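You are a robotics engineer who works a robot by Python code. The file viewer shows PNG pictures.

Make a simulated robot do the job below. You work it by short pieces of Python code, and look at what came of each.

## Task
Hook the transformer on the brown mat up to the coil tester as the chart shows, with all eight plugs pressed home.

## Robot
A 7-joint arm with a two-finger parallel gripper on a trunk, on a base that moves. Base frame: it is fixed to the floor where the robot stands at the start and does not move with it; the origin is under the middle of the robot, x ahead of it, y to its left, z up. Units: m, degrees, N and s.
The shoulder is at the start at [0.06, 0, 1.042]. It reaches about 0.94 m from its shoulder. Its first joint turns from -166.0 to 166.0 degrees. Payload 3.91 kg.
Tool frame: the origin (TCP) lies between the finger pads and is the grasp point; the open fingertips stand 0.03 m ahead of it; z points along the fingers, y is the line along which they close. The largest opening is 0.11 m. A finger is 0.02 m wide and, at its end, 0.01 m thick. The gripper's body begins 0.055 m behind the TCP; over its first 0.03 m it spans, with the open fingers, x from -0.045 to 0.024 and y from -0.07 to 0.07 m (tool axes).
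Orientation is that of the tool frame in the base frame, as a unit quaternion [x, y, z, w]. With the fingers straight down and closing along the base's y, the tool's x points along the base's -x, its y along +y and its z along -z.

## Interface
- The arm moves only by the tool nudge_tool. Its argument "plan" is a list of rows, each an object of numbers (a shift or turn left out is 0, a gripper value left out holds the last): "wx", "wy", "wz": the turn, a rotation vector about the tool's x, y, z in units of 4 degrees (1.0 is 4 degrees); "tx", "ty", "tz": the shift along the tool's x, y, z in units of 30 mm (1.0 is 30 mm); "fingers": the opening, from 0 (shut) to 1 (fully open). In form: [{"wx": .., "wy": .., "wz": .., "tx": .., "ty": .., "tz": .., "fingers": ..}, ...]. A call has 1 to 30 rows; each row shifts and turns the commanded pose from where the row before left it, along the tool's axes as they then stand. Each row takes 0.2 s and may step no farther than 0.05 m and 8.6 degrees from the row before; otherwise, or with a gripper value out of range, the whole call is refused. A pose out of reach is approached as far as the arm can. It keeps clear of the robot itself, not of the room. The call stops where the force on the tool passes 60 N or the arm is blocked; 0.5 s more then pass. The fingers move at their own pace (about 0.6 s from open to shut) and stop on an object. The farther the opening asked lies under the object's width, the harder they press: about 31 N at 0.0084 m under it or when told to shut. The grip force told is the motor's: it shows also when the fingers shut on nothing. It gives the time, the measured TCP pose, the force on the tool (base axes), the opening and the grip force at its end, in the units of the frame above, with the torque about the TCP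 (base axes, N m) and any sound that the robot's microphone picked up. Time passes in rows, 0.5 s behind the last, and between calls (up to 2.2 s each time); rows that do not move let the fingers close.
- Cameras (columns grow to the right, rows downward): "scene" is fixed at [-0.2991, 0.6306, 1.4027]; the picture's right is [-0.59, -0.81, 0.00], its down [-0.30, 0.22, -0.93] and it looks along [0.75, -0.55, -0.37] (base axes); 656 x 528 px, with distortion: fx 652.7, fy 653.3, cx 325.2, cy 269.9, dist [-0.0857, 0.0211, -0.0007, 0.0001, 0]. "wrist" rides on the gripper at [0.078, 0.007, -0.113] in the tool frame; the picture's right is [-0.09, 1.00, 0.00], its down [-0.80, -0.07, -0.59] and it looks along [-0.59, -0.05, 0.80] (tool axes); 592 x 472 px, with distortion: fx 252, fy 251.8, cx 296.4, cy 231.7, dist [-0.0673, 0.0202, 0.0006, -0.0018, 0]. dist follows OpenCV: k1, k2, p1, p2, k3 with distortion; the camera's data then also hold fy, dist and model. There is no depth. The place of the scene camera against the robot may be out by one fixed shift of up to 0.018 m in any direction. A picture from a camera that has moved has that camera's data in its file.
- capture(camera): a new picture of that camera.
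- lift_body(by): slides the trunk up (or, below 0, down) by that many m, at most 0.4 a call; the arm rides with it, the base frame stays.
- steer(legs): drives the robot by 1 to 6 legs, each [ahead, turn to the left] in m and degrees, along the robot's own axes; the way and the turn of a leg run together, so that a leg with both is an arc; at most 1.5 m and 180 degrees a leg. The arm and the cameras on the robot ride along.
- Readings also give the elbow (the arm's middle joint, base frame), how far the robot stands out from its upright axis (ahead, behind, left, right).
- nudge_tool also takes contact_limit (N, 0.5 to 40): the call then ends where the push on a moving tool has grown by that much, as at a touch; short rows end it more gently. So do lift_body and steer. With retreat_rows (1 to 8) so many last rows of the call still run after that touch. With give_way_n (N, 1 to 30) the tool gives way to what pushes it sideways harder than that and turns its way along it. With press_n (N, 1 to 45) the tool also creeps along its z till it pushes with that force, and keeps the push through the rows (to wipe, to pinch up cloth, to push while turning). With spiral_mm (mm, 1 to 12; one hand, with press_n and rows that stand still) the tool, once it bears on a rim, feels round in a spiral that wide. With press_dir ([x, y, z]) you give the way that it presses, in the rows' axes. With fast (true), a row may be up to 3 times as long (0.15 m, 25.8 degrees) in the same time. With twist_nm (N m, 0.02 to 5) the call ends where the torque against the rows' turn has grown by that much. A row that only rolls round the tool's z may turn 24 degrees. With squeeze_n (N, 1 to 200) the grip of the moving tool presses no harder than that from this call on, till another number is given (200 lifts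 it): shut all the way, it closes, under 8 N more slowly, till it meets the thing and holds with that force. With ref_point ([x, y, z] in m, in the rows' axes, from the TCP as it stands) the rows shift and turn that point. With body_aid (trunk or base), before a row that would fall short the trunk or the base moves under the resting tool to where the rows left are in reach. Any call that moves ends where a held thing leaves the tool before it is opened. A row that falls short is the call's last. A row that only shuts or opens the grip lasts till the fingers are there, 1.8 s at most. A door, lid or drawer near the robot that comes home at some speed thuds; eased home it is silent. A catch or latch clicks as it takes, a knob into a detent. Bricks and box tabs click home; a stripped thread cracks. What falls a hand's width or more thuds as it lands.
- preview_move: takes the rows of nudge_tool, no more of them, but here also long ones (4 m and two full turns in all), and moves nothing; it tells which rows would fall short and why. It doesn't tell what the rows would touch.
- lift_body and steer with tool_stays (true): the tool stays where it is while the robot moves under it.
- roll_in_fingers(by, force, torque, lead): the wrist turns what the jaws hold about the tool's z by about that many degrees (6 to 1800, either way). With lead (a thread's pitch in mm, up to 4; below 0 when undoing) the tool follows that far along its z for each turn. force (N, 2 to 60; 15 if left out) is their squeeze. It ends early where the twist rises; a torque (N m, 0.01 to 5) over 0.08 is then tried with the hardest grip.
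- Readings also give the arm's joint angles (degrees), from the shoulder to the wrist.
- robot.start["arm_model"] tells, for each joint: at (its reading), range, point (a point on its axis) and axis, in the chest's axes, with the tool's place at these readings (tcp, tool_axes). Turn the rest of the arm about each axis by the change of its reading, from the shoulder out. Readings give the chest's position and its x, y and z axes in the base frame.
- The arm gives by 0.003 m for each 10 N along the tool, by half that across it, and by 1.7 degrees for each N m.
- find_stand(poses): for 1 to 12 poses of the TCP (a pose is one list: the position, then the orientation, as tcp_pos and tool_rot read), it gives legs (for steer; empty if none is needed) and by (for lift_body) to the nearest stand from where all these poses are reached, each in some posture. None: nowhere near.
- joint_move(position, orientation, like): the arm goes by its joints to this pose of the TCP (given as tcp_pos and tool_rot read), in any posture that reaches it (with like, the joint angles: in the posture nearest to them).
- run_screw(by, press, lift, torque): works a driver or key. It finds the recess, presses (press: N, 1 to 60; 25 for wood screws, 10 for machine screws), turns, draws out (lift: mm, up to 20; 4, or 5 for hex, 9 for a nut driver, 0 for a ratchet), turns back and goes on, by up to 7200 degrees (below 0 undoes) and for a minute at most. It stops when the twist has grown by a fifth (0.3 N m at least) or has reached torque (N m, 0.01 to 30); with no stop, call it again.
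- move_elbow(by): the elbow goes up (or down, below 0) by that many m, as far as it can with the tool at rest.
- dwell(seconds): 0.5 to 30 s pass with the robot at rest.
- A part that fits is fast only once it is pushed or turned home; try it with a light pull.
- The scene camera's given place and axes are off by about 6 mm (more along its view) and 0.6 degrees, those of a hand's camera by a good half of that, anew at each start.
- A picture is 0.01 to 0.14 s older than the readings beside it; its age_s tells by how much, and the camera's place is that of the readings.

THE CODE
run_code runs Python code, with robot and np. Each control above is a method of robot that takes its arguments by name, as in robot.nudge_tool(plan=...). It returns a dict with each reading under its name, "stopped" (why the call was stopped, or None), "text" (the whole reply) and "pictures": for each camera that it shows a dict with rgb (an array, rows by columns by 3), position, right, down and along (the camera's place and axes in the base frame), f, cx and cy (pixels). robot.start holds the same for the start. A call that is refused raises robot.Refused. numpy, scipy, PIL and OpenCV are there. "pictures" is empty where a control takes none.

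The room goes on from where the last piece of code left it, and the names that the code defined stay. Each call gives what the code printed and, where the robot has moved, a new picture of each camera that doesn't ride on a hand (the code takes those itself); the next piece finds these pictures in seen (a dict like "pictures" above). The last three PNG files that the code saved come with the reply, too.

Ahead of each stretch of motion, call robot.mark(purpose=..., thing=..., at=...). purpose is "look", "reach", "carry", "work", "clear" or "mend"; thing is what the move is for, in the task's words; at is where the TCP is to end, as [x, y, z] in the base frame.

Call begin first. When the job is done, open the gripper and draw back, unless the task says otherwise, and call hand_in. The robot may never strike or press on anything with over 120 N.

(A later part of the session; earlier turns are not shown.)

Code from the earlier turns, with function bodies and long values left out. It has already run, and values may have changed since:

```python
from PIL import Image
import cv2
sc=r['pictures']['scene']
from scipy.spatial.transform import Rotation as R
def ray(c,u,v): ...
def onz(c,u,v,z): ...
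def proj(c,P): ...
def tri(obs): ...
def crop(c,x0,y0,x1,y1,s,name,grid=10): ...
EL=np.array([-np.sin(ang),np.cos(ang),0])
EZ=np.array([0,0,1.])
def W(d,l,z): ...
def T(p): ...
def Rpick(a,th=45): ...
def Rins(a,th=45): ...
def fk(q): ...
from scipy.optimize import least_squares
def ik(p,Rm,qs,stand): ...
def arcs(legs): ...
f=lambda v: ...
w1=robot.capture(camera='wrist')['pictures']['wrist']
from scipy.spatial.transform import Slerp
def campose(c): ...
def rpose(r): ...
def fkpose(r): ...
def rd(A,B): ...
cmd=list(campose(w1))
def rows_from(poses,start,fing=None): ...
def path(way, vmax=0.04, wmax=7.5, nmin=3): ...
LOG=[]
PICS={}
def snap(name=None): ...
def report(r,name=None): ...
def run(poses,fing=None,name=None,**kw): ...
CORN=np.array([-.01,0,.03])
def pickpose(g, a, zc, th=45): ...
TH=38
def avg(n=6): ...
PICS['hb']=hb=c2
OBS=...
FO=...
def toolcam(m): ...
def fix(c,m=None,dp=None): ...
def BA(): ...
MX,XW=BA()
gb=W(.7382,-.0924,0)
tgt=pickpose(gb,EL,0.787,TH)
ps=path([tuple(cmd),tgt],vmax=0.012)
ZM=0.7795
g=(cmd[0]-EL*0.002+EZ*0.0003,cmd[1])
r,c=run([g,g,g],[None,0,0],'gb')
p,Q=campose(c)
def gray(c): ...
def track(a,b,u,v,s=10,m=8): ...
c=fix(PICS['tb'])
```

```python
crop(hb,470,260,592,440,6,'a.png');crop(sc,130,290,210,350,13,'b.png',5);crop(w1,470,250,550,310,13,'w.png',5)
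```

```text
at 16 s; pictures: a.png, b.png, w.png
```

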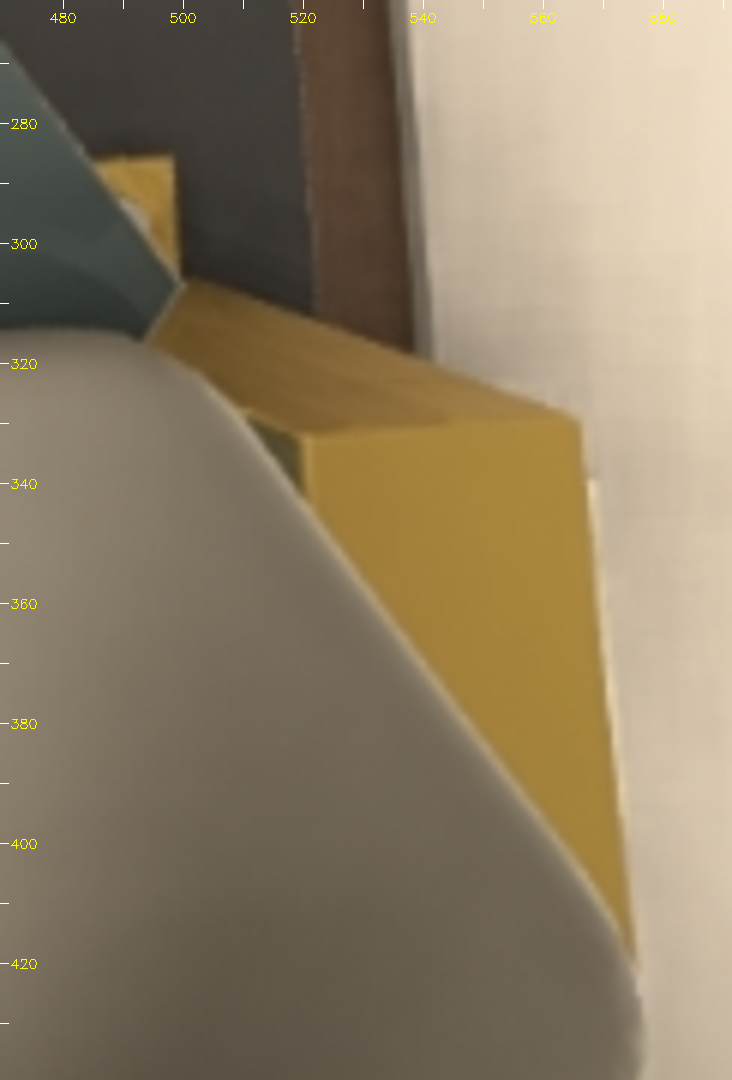

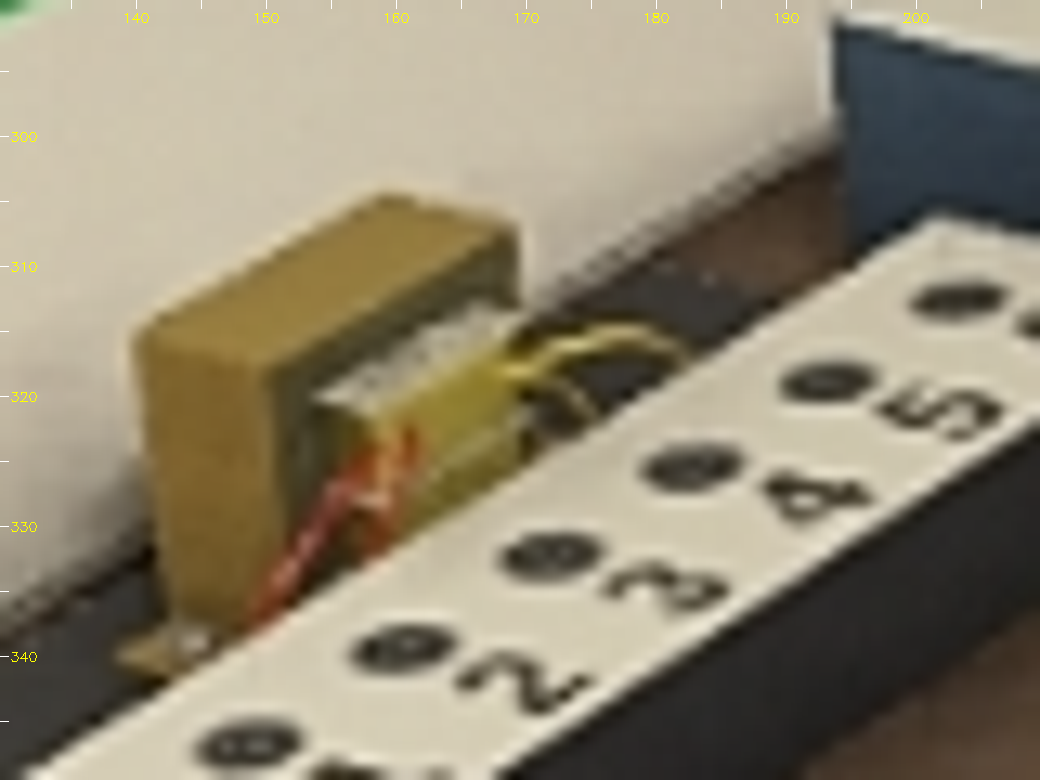

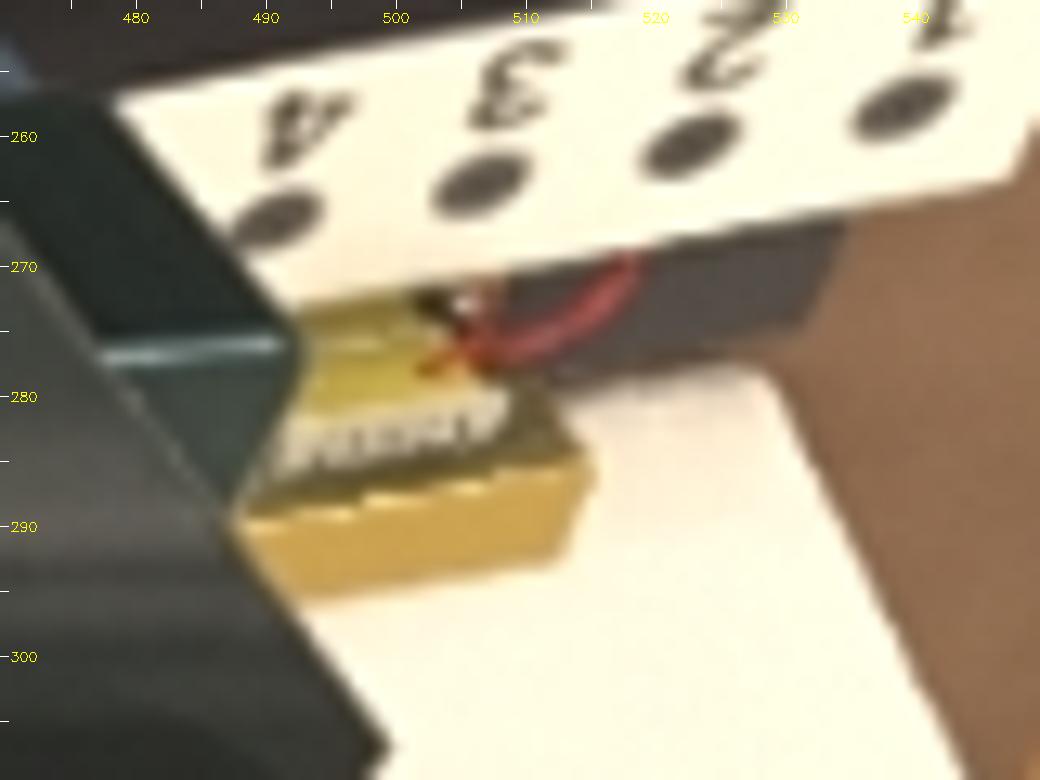

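```python
OBS['trF']=[('hb',520.5,332),('w1',515.5,285)];OBS['trB']=[('hb',566,329),('w1',512.5,292.5)]
def blob(c,u,v,s=8,thr=None):
    g=gray(c);u0=int(round(u));v0=int(round(v));sx,sy=(s,s) if np.isscalar(s) else s
    A=cv2.resize(g[v0-sy:v0+sy+1,u0-sx:u0+sx+1],None,fx=8,fy=8,interpolation=cv2.INTER_CUBIC)
    t=(np.percentile(A,85)+np.percentile(A,5))/2 if thr is None else thr
    cn,_=cv2.findContours((A<t).astype(np.uint8),cv2.RETR_EXTERNAL,cv2.CHAIN_APPROX_NONE)
    ctr=((u-u0+sx+.5)*8,(v-v0+sy+.5)*8)
    k=max(cn,key=lambda k:cv2.pointPolygonTest(k,ctr,True));e=cv2.fitEllipse(k)
    return np.array([(e[0][0]+.5)/8-.5+u0-sx,(e[0][1]+.5)/8-.5+v0-sy]),np.array(e[1])/8
S_sc={k:blob(sc,*uv,(6,4))[0] for k,uv in {'s1':(148.5,347),'s2':(160.5,339.3),'s3':(171.8,332.3),'s4':(182.6,325.5),'s5':(193,319),'s6':(203.3,312.6),'A':(230.7,292.1),'B':(239.4,286.6),'C':(248.1,281.3),'D':(256.3,276.3)}.items()}
print(S_sc)
MX,XW=BA()
SCO={'s1':S_sc['s1'],'bedc':(155.3,357.3),'bedc2':(131,350),'bt':(166.8,384.2),'gt':(194,397.8),'rt':(208,407.7),'yt':(170.6,397.6),'matc':(202,435.3),'trF':(150,318),'trB':(140,315.5)}
XW2=dict(XW);h1=fix(w1)
for k,a,b in [('rR',(310,220.5),(350.3,291.8)),('gR',(309,239.3),(335.5,286.2)),('yR',(321,249.2),(319.8,286.8)),('bR',(310.7,264.3),(312,279.6))]:
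    XW2[k]=onz(h1,*a,.7875);SCO[k]=b
for k,a in dict(s2=(522.7,260.7),s3=(506.6,263.7),s4=(490.7,266.5)).items(): XW2[k]=onz(h1,*a,.8172);SCO[k]=S_sc[k];print(k,T(XW2[k]))
def scfix(c,x):
    o=dict(c);Rr=R.from_rotvec(np.radians(x[3:])).as_matrix();o['position']=c['position']+x[:3]*1e-3
    for k in('right','down','along'):o[k]=Rr@c[k]
    return o
s_=least_squares(lambda x:np.r_[np.concatenate([(proj(scfix(sc,x),XW2[k])[0]-SCO[k])/.7 for k in SCO]),x/[10,10,10,.5,.5,.5]],np.zeros(6));SX=s_.x;print(SX,s_.fun.round(1))
scf=scfix(sc,SX)
for k,uv in S_sc.items(): print(k,T(onz(scf,*uv,.8172 if k[0]=='s' else .831)))
print(T(onz(scf,238.8,321.7,ZM+.001)),T(onz(scf,237.8,301,.831)))
for k in('rR','gR','yR','bR'):print(k,T(XW2[k]))
```

```text
{'s1': array([148.6882, 346.9031]), 's2': array([160.5511, 339.456 ]), 's3': array([171.9116, 332.311 ]), 's4': array([182.764 , 325.5361]), 's5': array([193.2257, 318.9407]), 's6': array([203.3322, 312.6356]), 'A': array([230.7221, 292.2437]), 'B': array([239.5564, 286.8146]), 'C': array([248.2139, 281.4855]), 'D': array([256.4114, 276.4164])}
mount [ 3.07 -0.89 -0.6  -0.06 -0.1   0.1 ] +- [0.75 0.41 0.97 0.14 0.18 0.11] pad [-0.35  0.89  0.01] chi2 9.984537875739333 30
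s1 [ 0.8243 -0.1123  0.8172]
bedc [ 0.7869 -0.0882  0.8163]
bedc2 [ 0.8472 -0.0882  0.817 ]
bt [ 0.7377 -0.0582  0.788 ]
gt [ 0.6682 -0.0468  0.7887]
rt [ 0.6279 -0.0341  0.7885]
yt [ 0.7039 -0.0285  0.7887]
matc [0.596  0.0245 0.7793]
trF [ 0.8674 -0.1682  0.8444]
trB [ 0.8939 -0.168   0.8446]
s2 [ 0.8241 -0.1465  0.8172]
s3 [ 0.8243 -0.1805  0.8172]
s4 [ 0.8239 -0.2147  0.8172]
[ 5.7222 -5.1804  0.3488  0.4616 -0.3389  0.2155] [ 0.1  0.   0.   0.1 -0.2 -0.4  0.   1.  -0.5 -0.4 -0.1 -0.5  0.1 -0.3  0.2  0.7 -0.2 -0.1 -0.4 -0.4  0.1 -0.1 -0.2  0.4 -0.5  0.1 -0.4  0.1  0.4
 -0.   0.4 -0.1  0.9 -0.2  0.6 -0.5  0.   0.9 -0.7  0.4]
s1 [ 0.8244 -0.1122  0.8172]
s2 [ 0.8245 -0.1461  0.8172]
s3 [ 0.8246 -0.18    0.8172]
s4 [ 0.8246 -0.2136  0.8172]
s5 [ 0.8248 -0.2476  0.8172]
s6 [ 0.8248 -0.2814  0.8172]
A [ 0.8163 -0.3698  0.831 ]
B [ 0.8163 -0.4037  0.831 ]
C [ 0.8163 -0.4382  0.831 ]
D [ 0.8163 -0.4722  0.831 ]
[ 0.7781 -0.3405  0.7805] [ 0.7755 -0.3384  0.831 ]
rR [ 0.6258 -0.5793  0.7875]
gR [ 0.6716 -0.5917  0.7875]
yR [ 0.7047 -0.5726  0.7875]
bR [ 0.7431 -0.6039  0.7875]
at 16 s; pictures: none, as the robot has not moved
```

```python
def axes(th): t=np.radians(th);return np.array([np.cos(t),0,np.sin(t)]),np.array([np.sin(t),0,-np.cos(t)])
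def intool(u,v,h,th):
    A_,U_=axes(th);o,d=ray(toolcam(MX),u,v);return o+d*(h-(o-CORN)@U_)/(d@U_)
A_,U_=axes(TH)
tip=intool(296.2,161.5,.0065,TH);sh=intool(297.2,181.8,.0065,TH);print(tip,sh,(tip-CORN)@A_,(sh-CORN)@A_)
ZB=.8172
SOCK={k:W(.8244+.0001*(k-1),-.1123-.0339*(k-1),ZB) for k in range(1,7)}
def carry_way(tip,a,th,sock,hov=0.012,lift=0.045,top=0.05):
    Q0=cmd[1];Q1=Rins(a,th);sl=Slerp([0,1],R.from_matrix([Q0,Q1]))
    t0=cmd[0]+Q0@tip;t1=sock+EZ*hov
    def at(f,z,fr):
        p=t0+(t1-t0)*f;p[2]=z;Q=sl(fr).as_matrix();return p-Q@tip,Q
    return [tuple(cmd),at(0.08,t0[2]+lift,.12),at(0.6,sock[2]+top,.6),at(.97,sock[2]+hov+.015,.96),at(1,t1[2],1)]
ps=path(carry_way(tip,EL,TH,SOCK[5]),vmax=.03,wmax=7)
for p,Q in ps: print(T(p+Q@tip),T(p+Q@CORN)[2].round(3),T(p+Q@[-.045,0,-.055]),T(p+Q@[.024,0,-.055])[2].round(3),T(p+Q@[.09,0,-.108])[2].round(3))
print(robot.preview_move(plan=rows_from(ps,cmd))['text'])
```

```text
[0.0211 0.0006 0.046 ] [0.0104 0.0003 0.0377] 0.03433131308431834 0.02080582682899326
[ 0.7393 -0.0613  0.7918] 0.786 [ 0.7388 -0.1748  0.8329] 0.874 0.956
[ 0.7412 -0.0654  0.8082] 0.804 [ 0.7406 -0.1764  0.8557] 0.894 0.975
[ 0.7449 -0.0735  0.8293] 0.829 [ 0.7443 -0.1794  0.8871] 0.92 0.998
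[ 0.7507 -0.0864  0.8406] 0.845 [ 0.7502 -0.1838  0.9117] 0.936 1.009
[ 0.7581 -0.1025  0.8502] 0.859 [ 0.7576 -0.1895  0.9338] 0.949 1.016
[ 0.7666 -0.1206  0.8581] 0.871 [ 0.766  -0.1958  0.9526] 0.959 1.018
[ 0.7754 -0.1398  0.8639] 0.881 [ 0.7748 -0.2016  0.9675] 0.965 1.015
[ 0.7841 -0.1588  0.867 ] 0.888 [ 0.7835 -0.2062  0.978 ] 0.966 1.007
[ 0.7922 -0.1767  0.8669] 0.892 [ 0.7916 -0.2089  0.9833] 0.962 0.993
[ 0.8002 -0.1945  0.8644] 0.892 [ 0.7996 -0.2108  0.984 ] 0.954 0.974
[ 0.8083 -0.212   0.8598] 0.89 [ 0.8077 -0.2121  0.9805] 0.943 0.951
[ 0.8158 -0.2283  0.8531] 0.885 [ 0.8152 -0.2123  0.9727] 0.928 0.925
[ 0.8213 -0.2402  0.8458] 0.879 [ 0.8207 -0.211   0.9629] 0.912 0.9
[ 0.824  -0.2461  0.835 ] 0.869 [ 0.8234 -0.2096  0.95  ] 0.897 0.879
[ 0.8248 -0.2479  0.8292] 0.864 [ 0.8242 -0.209   0.9434] 0.889 0.87
every row is in reach
at 16 s; pictures: scene
```

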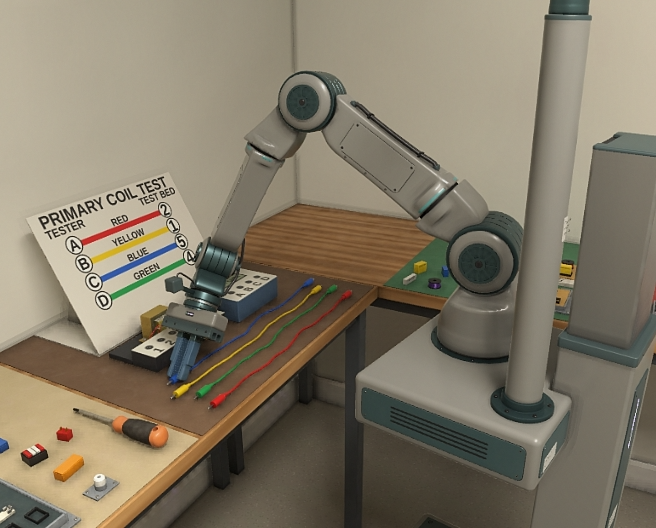

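```python
robot.mark(purpose='carry',thing='blue plug to test bed socket 5',at=list(ps[-1][0]))
r,c=run(ps,None,'h5')
c=avg();PICS['h5']=c
Image.fromarray(c['rgb']).resize((1184,944),Image.BICUBIC).save('w.png')
crop(c,250,90,350,240,8,'a.png',5)
```

```text
stopped None | t 19.5 F [-0.   0.6 -0.2] tq [-0.01, -0.01, 0.01] open 0.012 grip 31.1 q [-56.3, 67.4, -45.1, 74.2, -8.1, 66.7, 112.7] chestz 1.043
 cmd [ 0.8242 -0.2246  0.8741] cam-cmd mm [0.  0.6 0.7] read-cmd [ 0.8  0.9 -0.3] fk-cmd [-0.2  1.5  1.1] rot [0.16 0.01 0.  ]
  {"joints allow a turn about the tool's z of": [100.0, -310.0]}
at 20 s; pictures: scene, w.png, a.png
```

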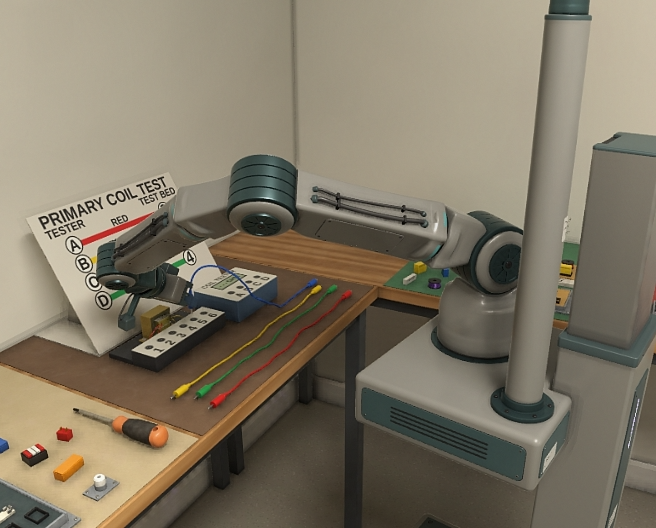

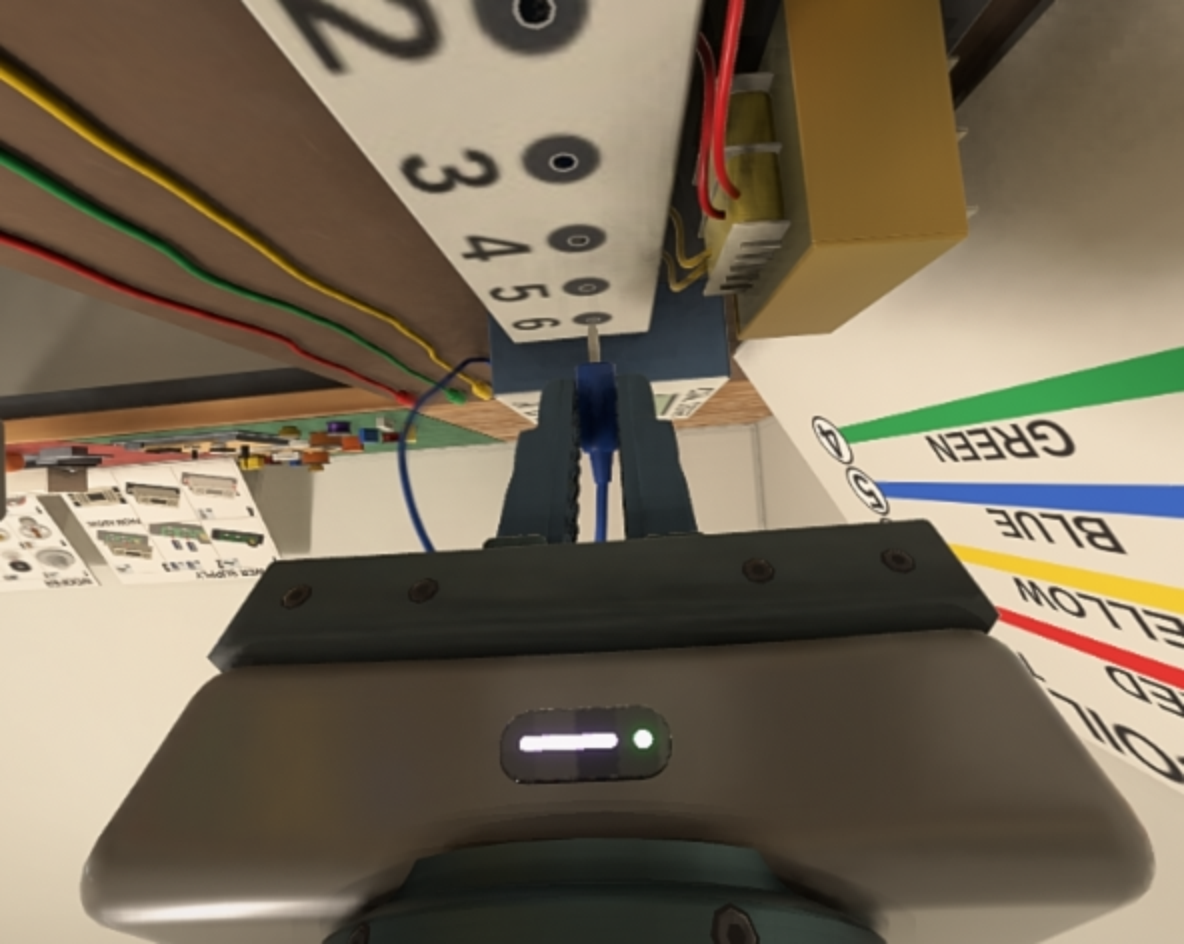

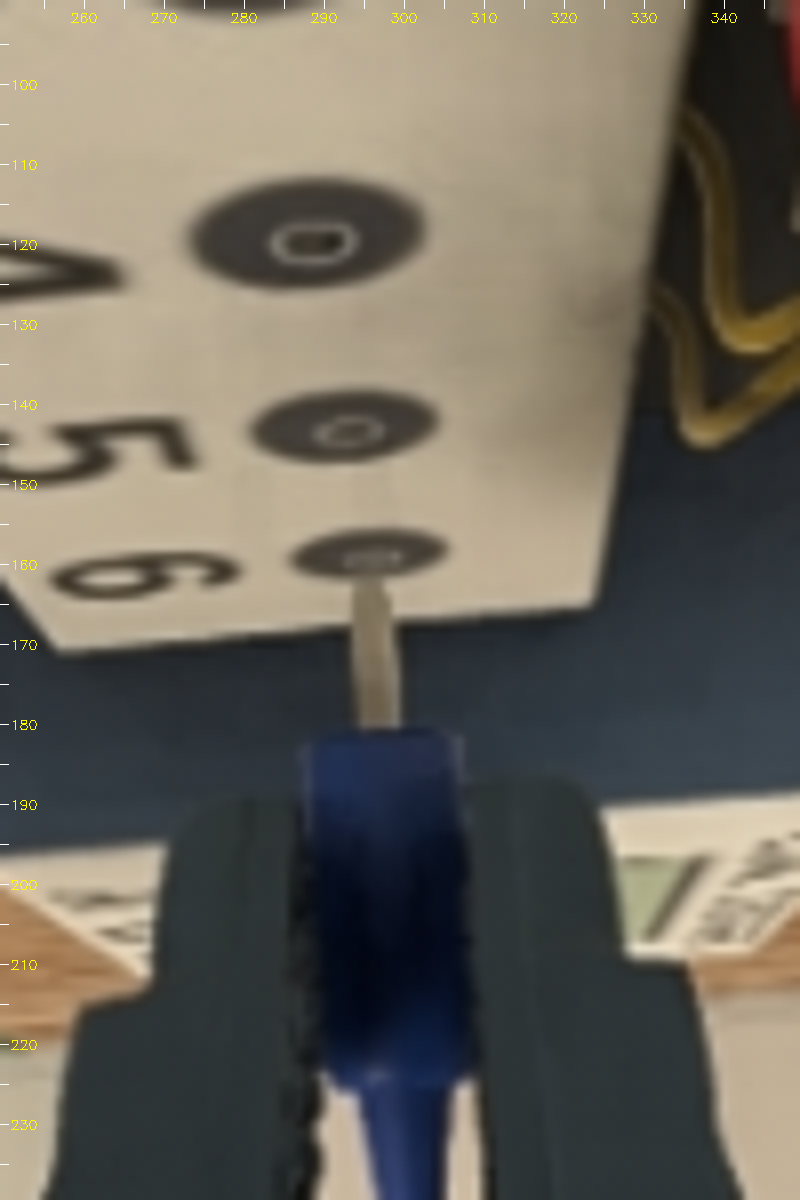

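```python
c=PICS['h5']
crop(c,230,0,320,130,9,'a.png',5)
def locate(c,obs,sig=0.35):
    def f(dp):
        cc=fix(c,dp=dp);return np.r_[np.concatenate([(proj(cc,X)[0]-uv)/sig for X,uv in obs]),dp/[3,3,3,.25,.25,.25]]
    s=least_squares(f,np.zeros(6));dp=s.x;p,Q=campose(c)
    print(' dp',T(dp[:3]).round(1),T(dp[3:]).round(2),'res px',(s.fun[:-6]*sig).round(1))
    return p+dp[:3]*1e-3,R.from_rotvec(np.radians(dp[3:])).as_matrix()@Q
obs=[(SOCK[2],(267.6,4.2)),(SOCK[3],(281.6,80.6)),(SOCK[4],(288.8,119.8)),(SOCK[5],(293,143.3)),(SOCK[6],(296,159))]
for X,uv in obs: print(proj(fix(c),X)[0].round(1),uv)
p,Q=locate(c,obs)
print('tip-sock mm',(T(p+Q@tip-SOCK[5])*1e3).round(1),'axis',T(Q@A_))
print(T(onz(fix(c),256.5,171,ZB)),T(onz(fix(c),323.6,165,ZB)))
```

```text
[269.    1.6] (267.6, 4.2)
[283.1  79.9] (281.6, 80.6)
[290.2 119.4] (288.8, 119.8)
[294.4 143.3] (293, 143.3)
[297.2 159.3] (296, 159)
 dp [0.8 1.2 0.5] [-0.05 -0.01  0.18] res px [-0.1  0.   0.1  0.   0.  -0.2  0.1 -0.  -0.   0.1]
tip-sock mm [ 1.2  1.7 13.1] axis [ 0.0005  0.0022 -1.    ]
[ 0.7872 -0.3046  0.8172] [ 0.8471 -0.3038  0.8172]
at 20 s; pictures: a.png
```

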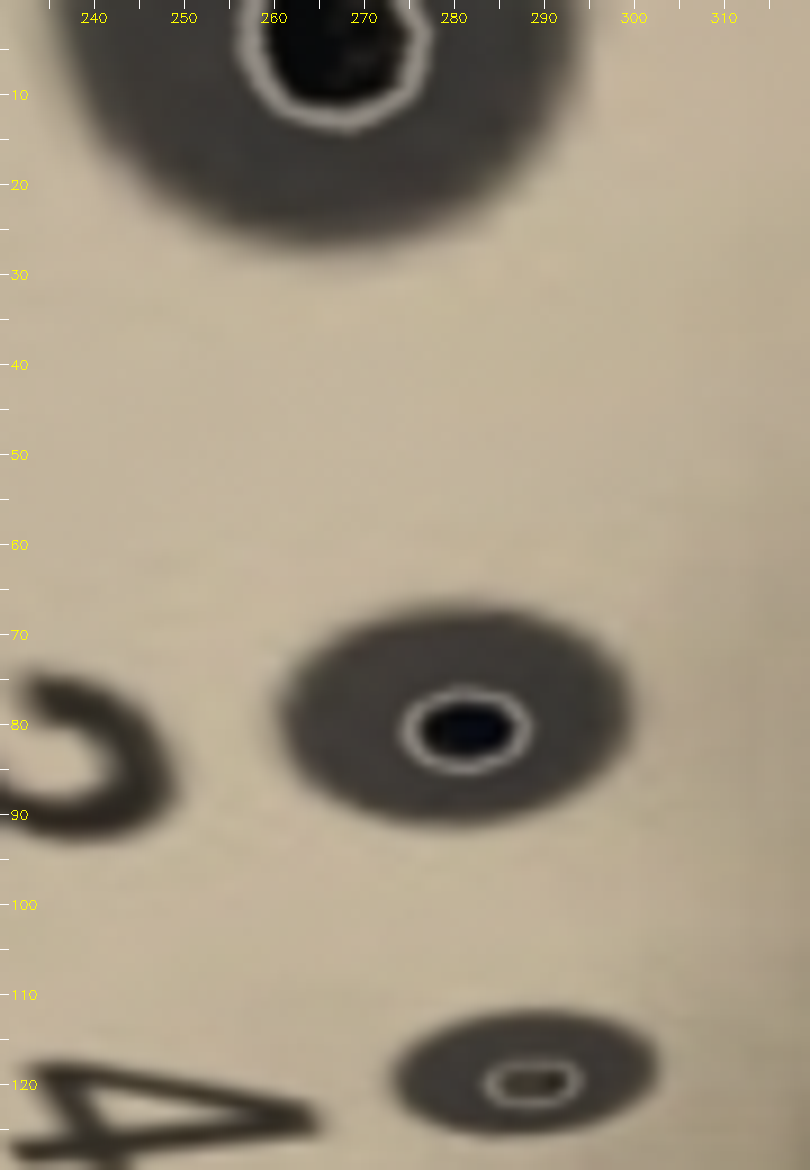

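```python
OBS['s1']+=[('tb',461,237.2),('gb',462.5,233.7)];OBS['bedc']+=[('tb',386.9,196.2),('gb',388.0,192.7)];OBS['bedc2']+=[('tb',498.7,188.6),('gb',499.9,185.1)]
OBS['rt']+=[('tb',134.2,144),('gb',135.8,141.9)];OBS['gt']+=[('tb',190,155.6),('gb',191.5,153.6)];OBS['yt']+=[('tb',240.2,124.4),('gb',241.6,122.5)];OBS['matc']+=[('tb',100,77.6),('gb',102.3,76.8)];OBS['bt']+=[('tb',293.7,163.4)]
OBS['s2']=[('w1',522.7,260.7),('h5',267.0,3.4)];OBS['s3']=[('w1',506.6,263.7),('h5',281.3,80.6)];OBS['s4']=[('w1',490.7,266.5),('h5',288.7,119.8)]
OBS['s5']=[('h5',293,143.3)];OBS['s6']=[('h5',296,159)]
def avgpose(n):
    for nm,r,cp,cR,p,Q in LOG:
        if nm==n:
            a,b=rpose(r),fkpose(r)
            return (p+a[0]+b[0])/3-p
    return np.zeros(3)
def BA():
    names=[k for k in OBS if not(k[0]=='s' and k[1].isdigit())];ims=sorted({o[0] for v in OBS.values() for o in v})
    X0=np.array([tri([(PICS[n],u,v) for n,u,v in OBS[k]])[0] for k in names])*1e3
    ni=len(ims)
    def unpack(x):
        m=x[:6];fp=x[6:9];b=x[9:14];dps=x[14:14+6*ni].reshape(-1,6);X=dict(zip(names,x[14+6*ni:].reshape(-1,3)*1e-3))
        for k in range(1,7): X['s%d'%k]=W(b[0]+b[3]*(k-1),b[1]-b[4]*(k-1),b[2])*1e-3
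        return m,fp,b,dps,X
    def f(x):
        m,fp,b,dps,X=unpack(x)
        cs={n:fix(PICS[n],m,dps[i]) for i,n in enumerate(ims)};res=[]
        for k in OBS:
            for n,u,v in OBS[k]: res+=list((proj(cs[n],X[k])[0]-[u,v])/0.4)
        tc=toolcam(m)
        for sx,sy,h,u,v in FO: res+=list((proj(tc,np.array([sx*(.01+fp[0]*1e-3),sy*(h+fp[1]*1e-3),.03+fp[2]*1e-3]))[0]-[u,v])/(0.5 if sx>0 else 1))
        res+=list(m/[2.5,2.5,2.5,.25,.25,.25])+list(fp/[1,1,.5])+[(b[4]-34)/.03]
        res+=[(X['bedc'][2]-X['s1'][2])/.0002,(X['bedc2'][2]-X['s1'][2])/.0002]
        for i,n in enumerate(ims): res+=list((dps[i]-np.r_[avgpose(n)*1e3,0,0,0])/([2,2,1,.2,.2,.3] if n=='w0' else [.7,.7,.7,.2,.2,.2]))
        return np.array(res)
    s=least_squares(f,np.r_[np.zeros(9),[824,-112,817,0,34],np.zeros(6*ni),X0.ravel()])
    cov=np.linalg.inv(s.jac.T@s.jac);m,fp,b,dps,X=unpack(s.x)
    print('mount',m.round(2),'+-',np.sqrt(np.diag(cov))[:6].round(2),'pad',fp.round(2),'bed',b.round(2),'chi2',2*s.cost,len(s.fun)-len(s.x))
    for k in X: print(k,T(X[k]))
    return m,X,dict(zip(ims,dps))
MX,XW,DP=BA()
def truepose(n):
    p,Q=campose(PICS[n]);dp=DP[n];return p+dp[:3]*1e-3,R.from_rotvec(np.radians(dp[3:])).as_matrix()@Q
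for n in('hb','tb','gb','h5'):
    p,Q=truepose(n);L=[l for l in LOG if l[0]==n][0];print(n,'corner',T(p+Q@CORN),'true-cmd',(T(p-L[2])*1e3).round(1),T(rd(Q,L[3])).round(2))
p,Q=truepose('gb');hh=XW['bt'][2]-(p+Q@CORN)[2];print('h',hh)
for h_ in(.0065,hh):
    tip=intool(296.2,161.5,h_,TH);p,Q=truepose('h5');print(h_,(T(p+Q@tip-XW['s5'])*1e3).round(1))
```

```text
mount [ 3.12 -0.76 -0.88 -0.   -0.06  0.08] +- [0.55 0.43 0.61 0.14 0.16 0.12] pad [-0.32  0.95  0.  ] bed [ 823.91 -112.5   816.5     0.     34.  ] chi2 20.79852106240962 77
bedc [ 0.7863 -0.0882  0.8165]
bedc2 [ 0.8466 -0.0882  0.8165]
bt [ 0.7372 -0.0582  0.7878]
gt [ 0.6678 -0.0467  0.7885]
rt [ 0.6276 -0.034   0.7881]
yt [ 0.7034 -0.0287  0.7883]
matc [0.5954 0.0243 0.7792]
trF [ 0.867  -0.1681  0.8437]
trB [ 0.8935 -0.168   0.8438]
s1 [ 0.8239 -0.1125  0.8165]
s2 [ 0.8239 -0.1465  0.8165]
s3 [ 0.8239 -0.1805  0.8165]
s4 [ 0.8239 -0.2145  0.8165]
s5 [ 0.8239 -0.2485  0.8165]
s6 [ 0.8239 -0.2825  0.8165]
hb corner [ 0.7405 -0.0877  0.8231] true-cmd [ 0.5  0.5 -0.8] [-0.33  0.06  0.02]
tb corner [ 0.7382 -0.0912  0.7802] true-cmd [0.  1.5 3.3] [-0.41 -0.01  0.02]
gb corner [ 0.7374 -0.0926  0.7802] true-cmd [-0.8  1.7  0.3] [0.13 0.07 0.02]
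h5 corner [ 0.8246 -0.2536  0.8639] true-cmd [0.4 0.8 0.4] [ 0.1  -0.01  0.03]
h 0.007563713655343807
0.0065 [ 1.3  1.5 13. ]
0.007563713655343807 [ 1.3  2.5 13.3]
at 20 s; pictures: none, as the robot has not moved
```

```python
SOCK={k:XW['s%d'%k] for k in range(1,7)};ZB=SOCK[1][2]
tip=intool(296.2,161.5,.007,TH)
p,Q=truepose('h5');err=p+Q@tip-SOCK[5];print(T(err))
base=cmd[0]-err   # command that puts the tip at the socket mouth
ps=[(cmd[0]+(base+EZ*.004-cmd[0])*f+EZ*dz,cmd[1]) for f,dz in((.5,.002),(1,.003),(1,0))]
ps+=[(base+EZ*z,cmd[1]) for z in np.arange(.002,-.0141,-.002)]
robot.mark(purpose='work',thing='blue plug into test bed socket 5',at=list(ps[-1][0]))
r,c=run(ps,None,'i5a',contact_limit=5)
print('tip depth mm',(campose(c)[0]-base)[2]*1e3,len(ps))
crop(c,250,110,350,240,8,'a.png',5)
```

```text
[0.0013 0.002  0.0131]
stopped stopped in row 9: the force on the tool changed by as much as was asked; the commanded pose now lies on the row's line, as far along as the tool got | t 22.0 F [ 0.9 -1.7 -0.3] tq [-0.09, -0.05, 0.0] open 0.012 grip 31.1 q [-56.1, 68.9, -44.8, 74.2, -7.8, 65.8, 113.7] chestz 1.043
 cmd [ 0.8229 -0.2266  0.847 ] cam-cmd mm [ 2.   1.1 11.6] read-cmd [ 1.8  0.6 11.7] fk-cmd [ 0.2  0.7 12.9] rot [-0.19 -0.06 -0.04]
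  {"joints allow a turn about the tool's z of": [90.0, -310.0], 'stopped in row 9': "the force on the tool changed by as much as was asked; the commanded pose now lies on the row's line, as far along as the tool got"}
tip depth mm -2.3622783873499253 12
at 22 s; pictures: scene, a.png
```

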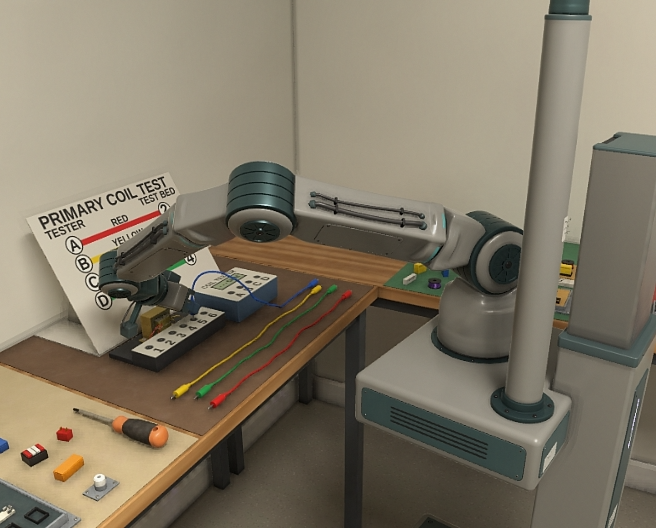

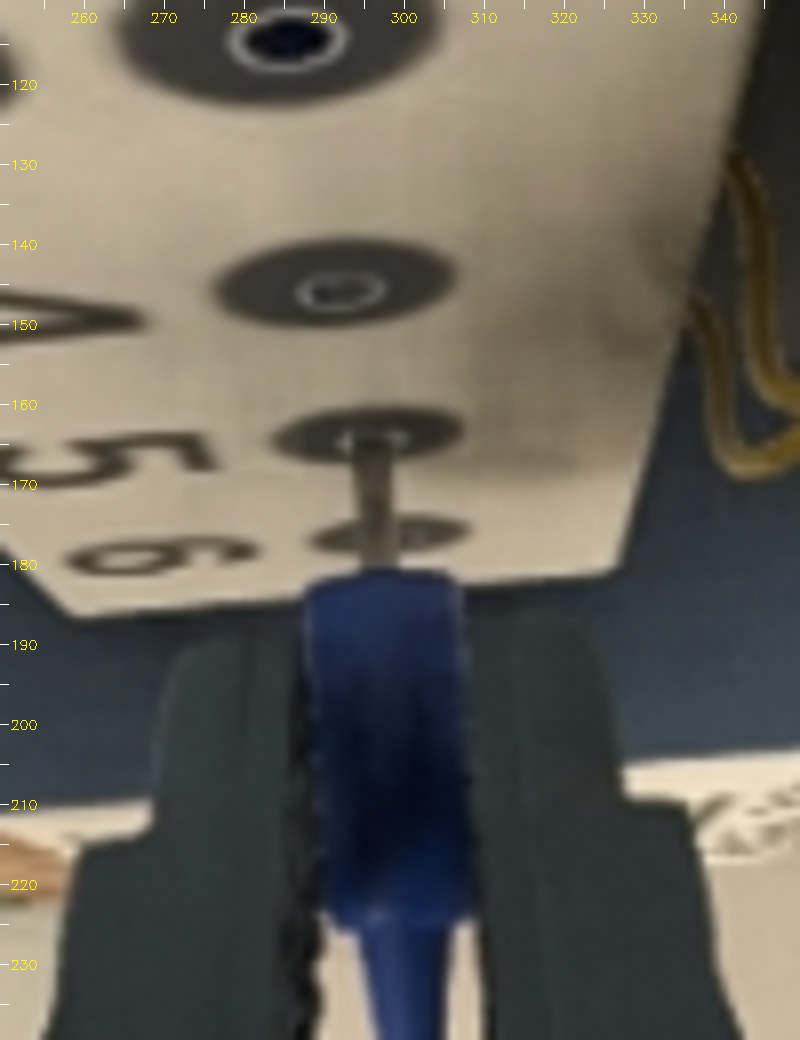

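```python
def meas(r,c): return (campose(c)[0]+rpose(r)[0]+fkpose(r)[0])/3
cmd[0][2]=meas(r,c)[2]
r=robot.nudge_tool(plan=[{}]*5,press_n=20,press_dir=[float(x) for x in A_],spiral_mm=2)
c=report(r,'i5b');print(r['text'])
print('tip rel mm',T(meas(r,c)-base)*1e3)
crop(c,250,110,350,240,8,'a.png',5)
```

```text
stopped stopped in row 5: it sank and bears again, or is held from two sides; the commanded pose is now the measured one | t 26.7 F [-2.2  0.3  4.4] tq [-0.08, 0.06, -0.06] open 0.012 grip 31.4 q [-56.1, 71.8, -44.9, 72.0, -8.4, 67.3, 114.4] chestz 1.0427
 cmd [ 0.8229 -0.2266  0.8591] cam-cmd mm [  2.5   1.8 -12.4] read-cmd [  1.5   0.3 -13.6] fk-cmd [  1.    2.8 -12.8] rot [-2.76  0.6  -0.06]
  {'mean force': [1.01, -0.86, 7.28], "joints allow a turn about the tool's z of": [90.0, -310.0], 'the tool went since the first touch': [-0.0001, 0.0016, -0.0069], 'heard': 'snap', 'stopped in row 5': 'it sank and bears again, or is held from two sides; the commanded pose is now the measured one'}
t: 26.7
tcp_pos: [0.8388, 0.1654, 0.8455]
tool_rot: [0.466, 0.756, -0.246, 0.388]
wrist_force: [-2.1, -0.7, 4.4]
mean force: [1.01, -0.86, 7.28]
ft_torque: [-0.08, 0.06, -0.06]
opening: 0.012
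finger_force: 31.4
joint angles: [-56.1, 71.8, -44.9, 72.0, -8.4, 67.3, 114.4]
elbow: [0.4923, 0.1848, 1.1372]
joints allow a turn about the tool's z of: [90.0, -310.0]
the tool went since the first touch: [-0.0001, 0.0016, -0.0069]
trunk travel left (down, up): [-0.488, 0.122]
robot x, y, heading: [0.3023, -0.1794, 17.2]
stands out: [0.669, 0.255, 0.401, 0.258]
chest position: [0.2974, -0.18, 1.0427]
chest axes: [[0.9556, 0.2948, 0.0004], [-0.2948, 0.9556, -0.0001], [-0.0004, 0.0, 1.0]]
heard: snap
stopped in row 5: it sank and bears again, or is held from two sides; the commanded pose is now the measured one
tip rel mm [  1.6951   1.6243 -14.8313]
at 27 s; pictures: scene, a.png
```

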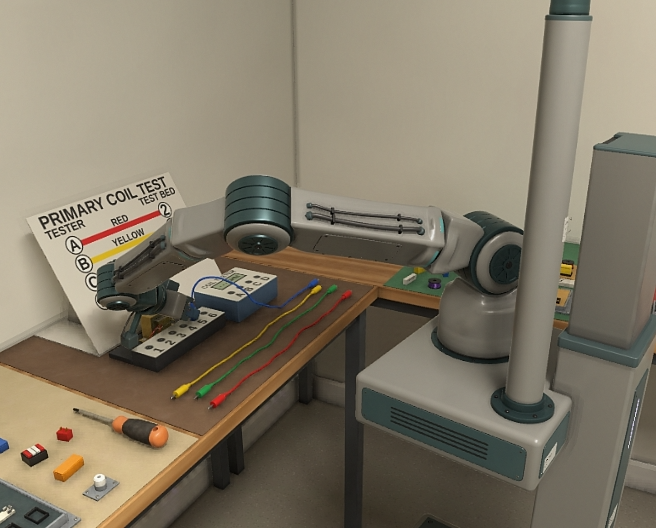

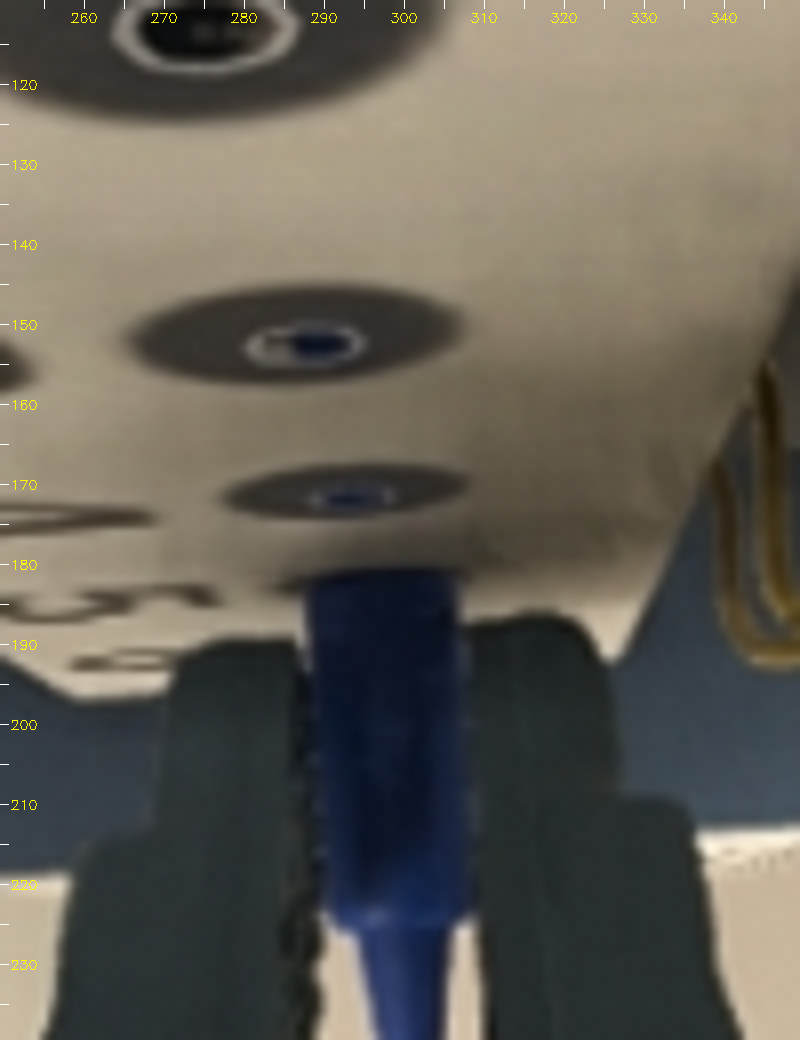

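```python
def resync(r,c):
    cmd[0]=meas(r,c);cmd[1]=R.from_matrix([campose(c)[1],rpose(r)[1],fkpose(r)[1]]).mean().as_matrix()
resync(r,c)
robot.mark(purpose='work',thing='light pull on the blue plug in socket 5',at=list(cmd[0]+EZ*.0012))
g=(cmd[0]+EZ*.0012,cmd[1])
r,c=run([(cmd[0]+EZ*.0006,cmd[1]),g,g,g,g],None,'p5')
crop(c,250,110,350,240,8,'a.png',5)
```

```text
stopped None | t 27.8 F [-2.3  0.9 -0.5] tq [0.01, 0.05, -0.08] open 0.012 grip 31.1 q [-56.1, 71.7, -44.9, 72.3, -8.3, 67.0, 114.5] chestz 1.043
 cmd [ 0.8246 -0.225   0.8473] cam-cmd mm [-0.1  0.1 -1.1] read-cmd [-0.2 -1.4 -1.7] fk-cmd [-0.9  0.5 -1.5] rot [ 0.18 -0.08  0.05]
  {'mean force': [-2.19, 0.12, -0.25], "joints allow a turn about the tool's z of": [90.0, -310.0]}
at 28 s; pictures: scene, a.png
```

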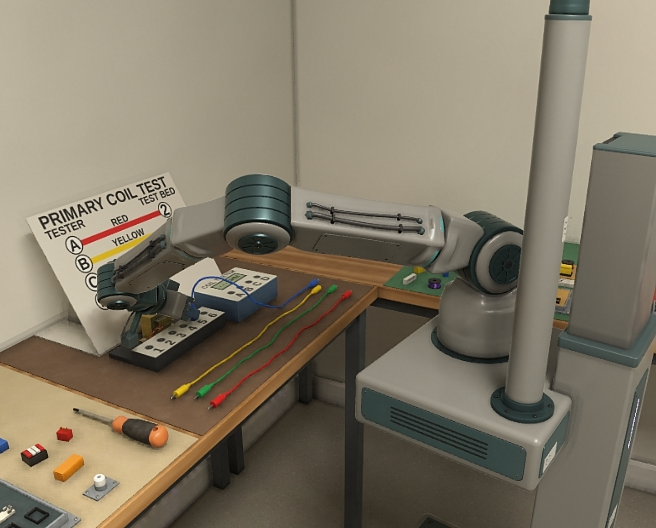

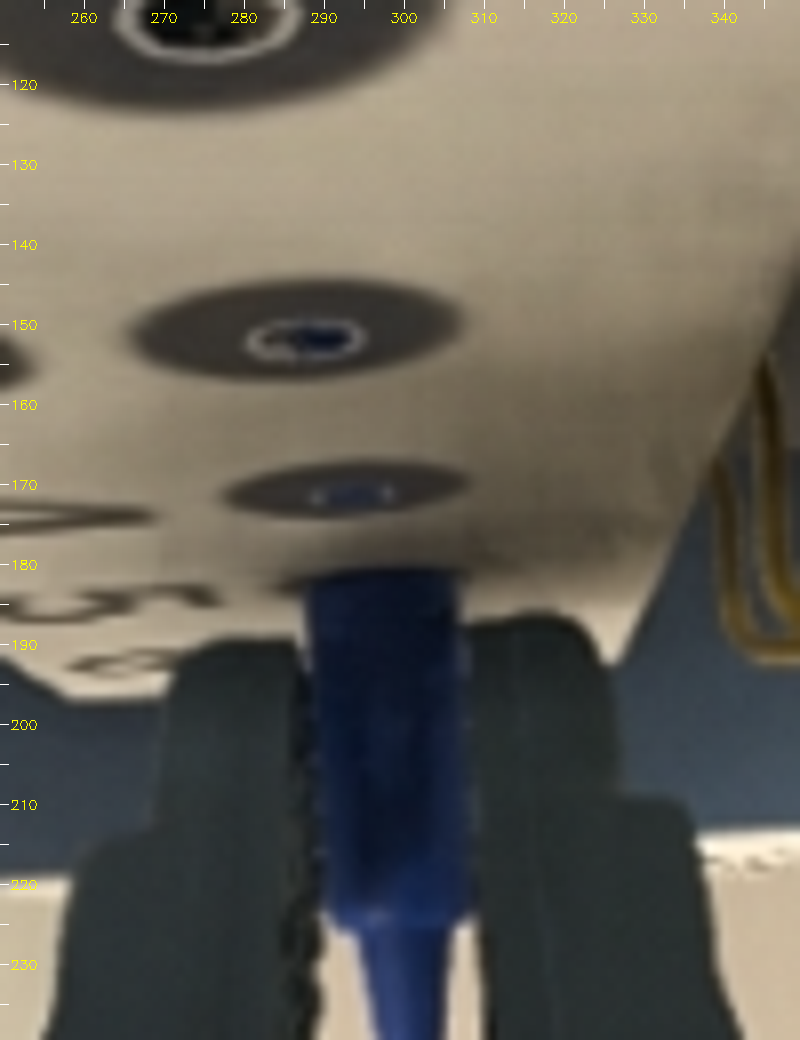

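```python
g=(cmd[0]+EZ*.0009,cmd[1])
r,c=run([g,g,g,g],None,'p5b')
crop(c,250,110,350,240,8,'a.png',5)
crop(seen['scene'],150,240,370,420,5,'b.png')
```

```text
stopped None | t 28.7 F [-2.3  2.5 -1.8] tq [0.1, 0.12, -0.06] open 0.012 grip 31.2 q [-56.1, 71.5, -44.9, 72.4, -8.3, 66.9, 114.4] chestz 1.043
 cmd [ 0.8246 -0.225   0.8482] cam-cmd mm [ 0.7 -0.7 -2.7] read-cmd [-0.1 -1.5 -2.6] fk-cmd [-0.5  0.6 -1.3] rot [ 0.32 -0.1   0.08]
  {'mean force': [-2.66, 0.71, -2.84], "joints allow a turn about the tool's z of": [90.0, -310.0]}
at 29 s; pictures: scene, a.png, b.png
```

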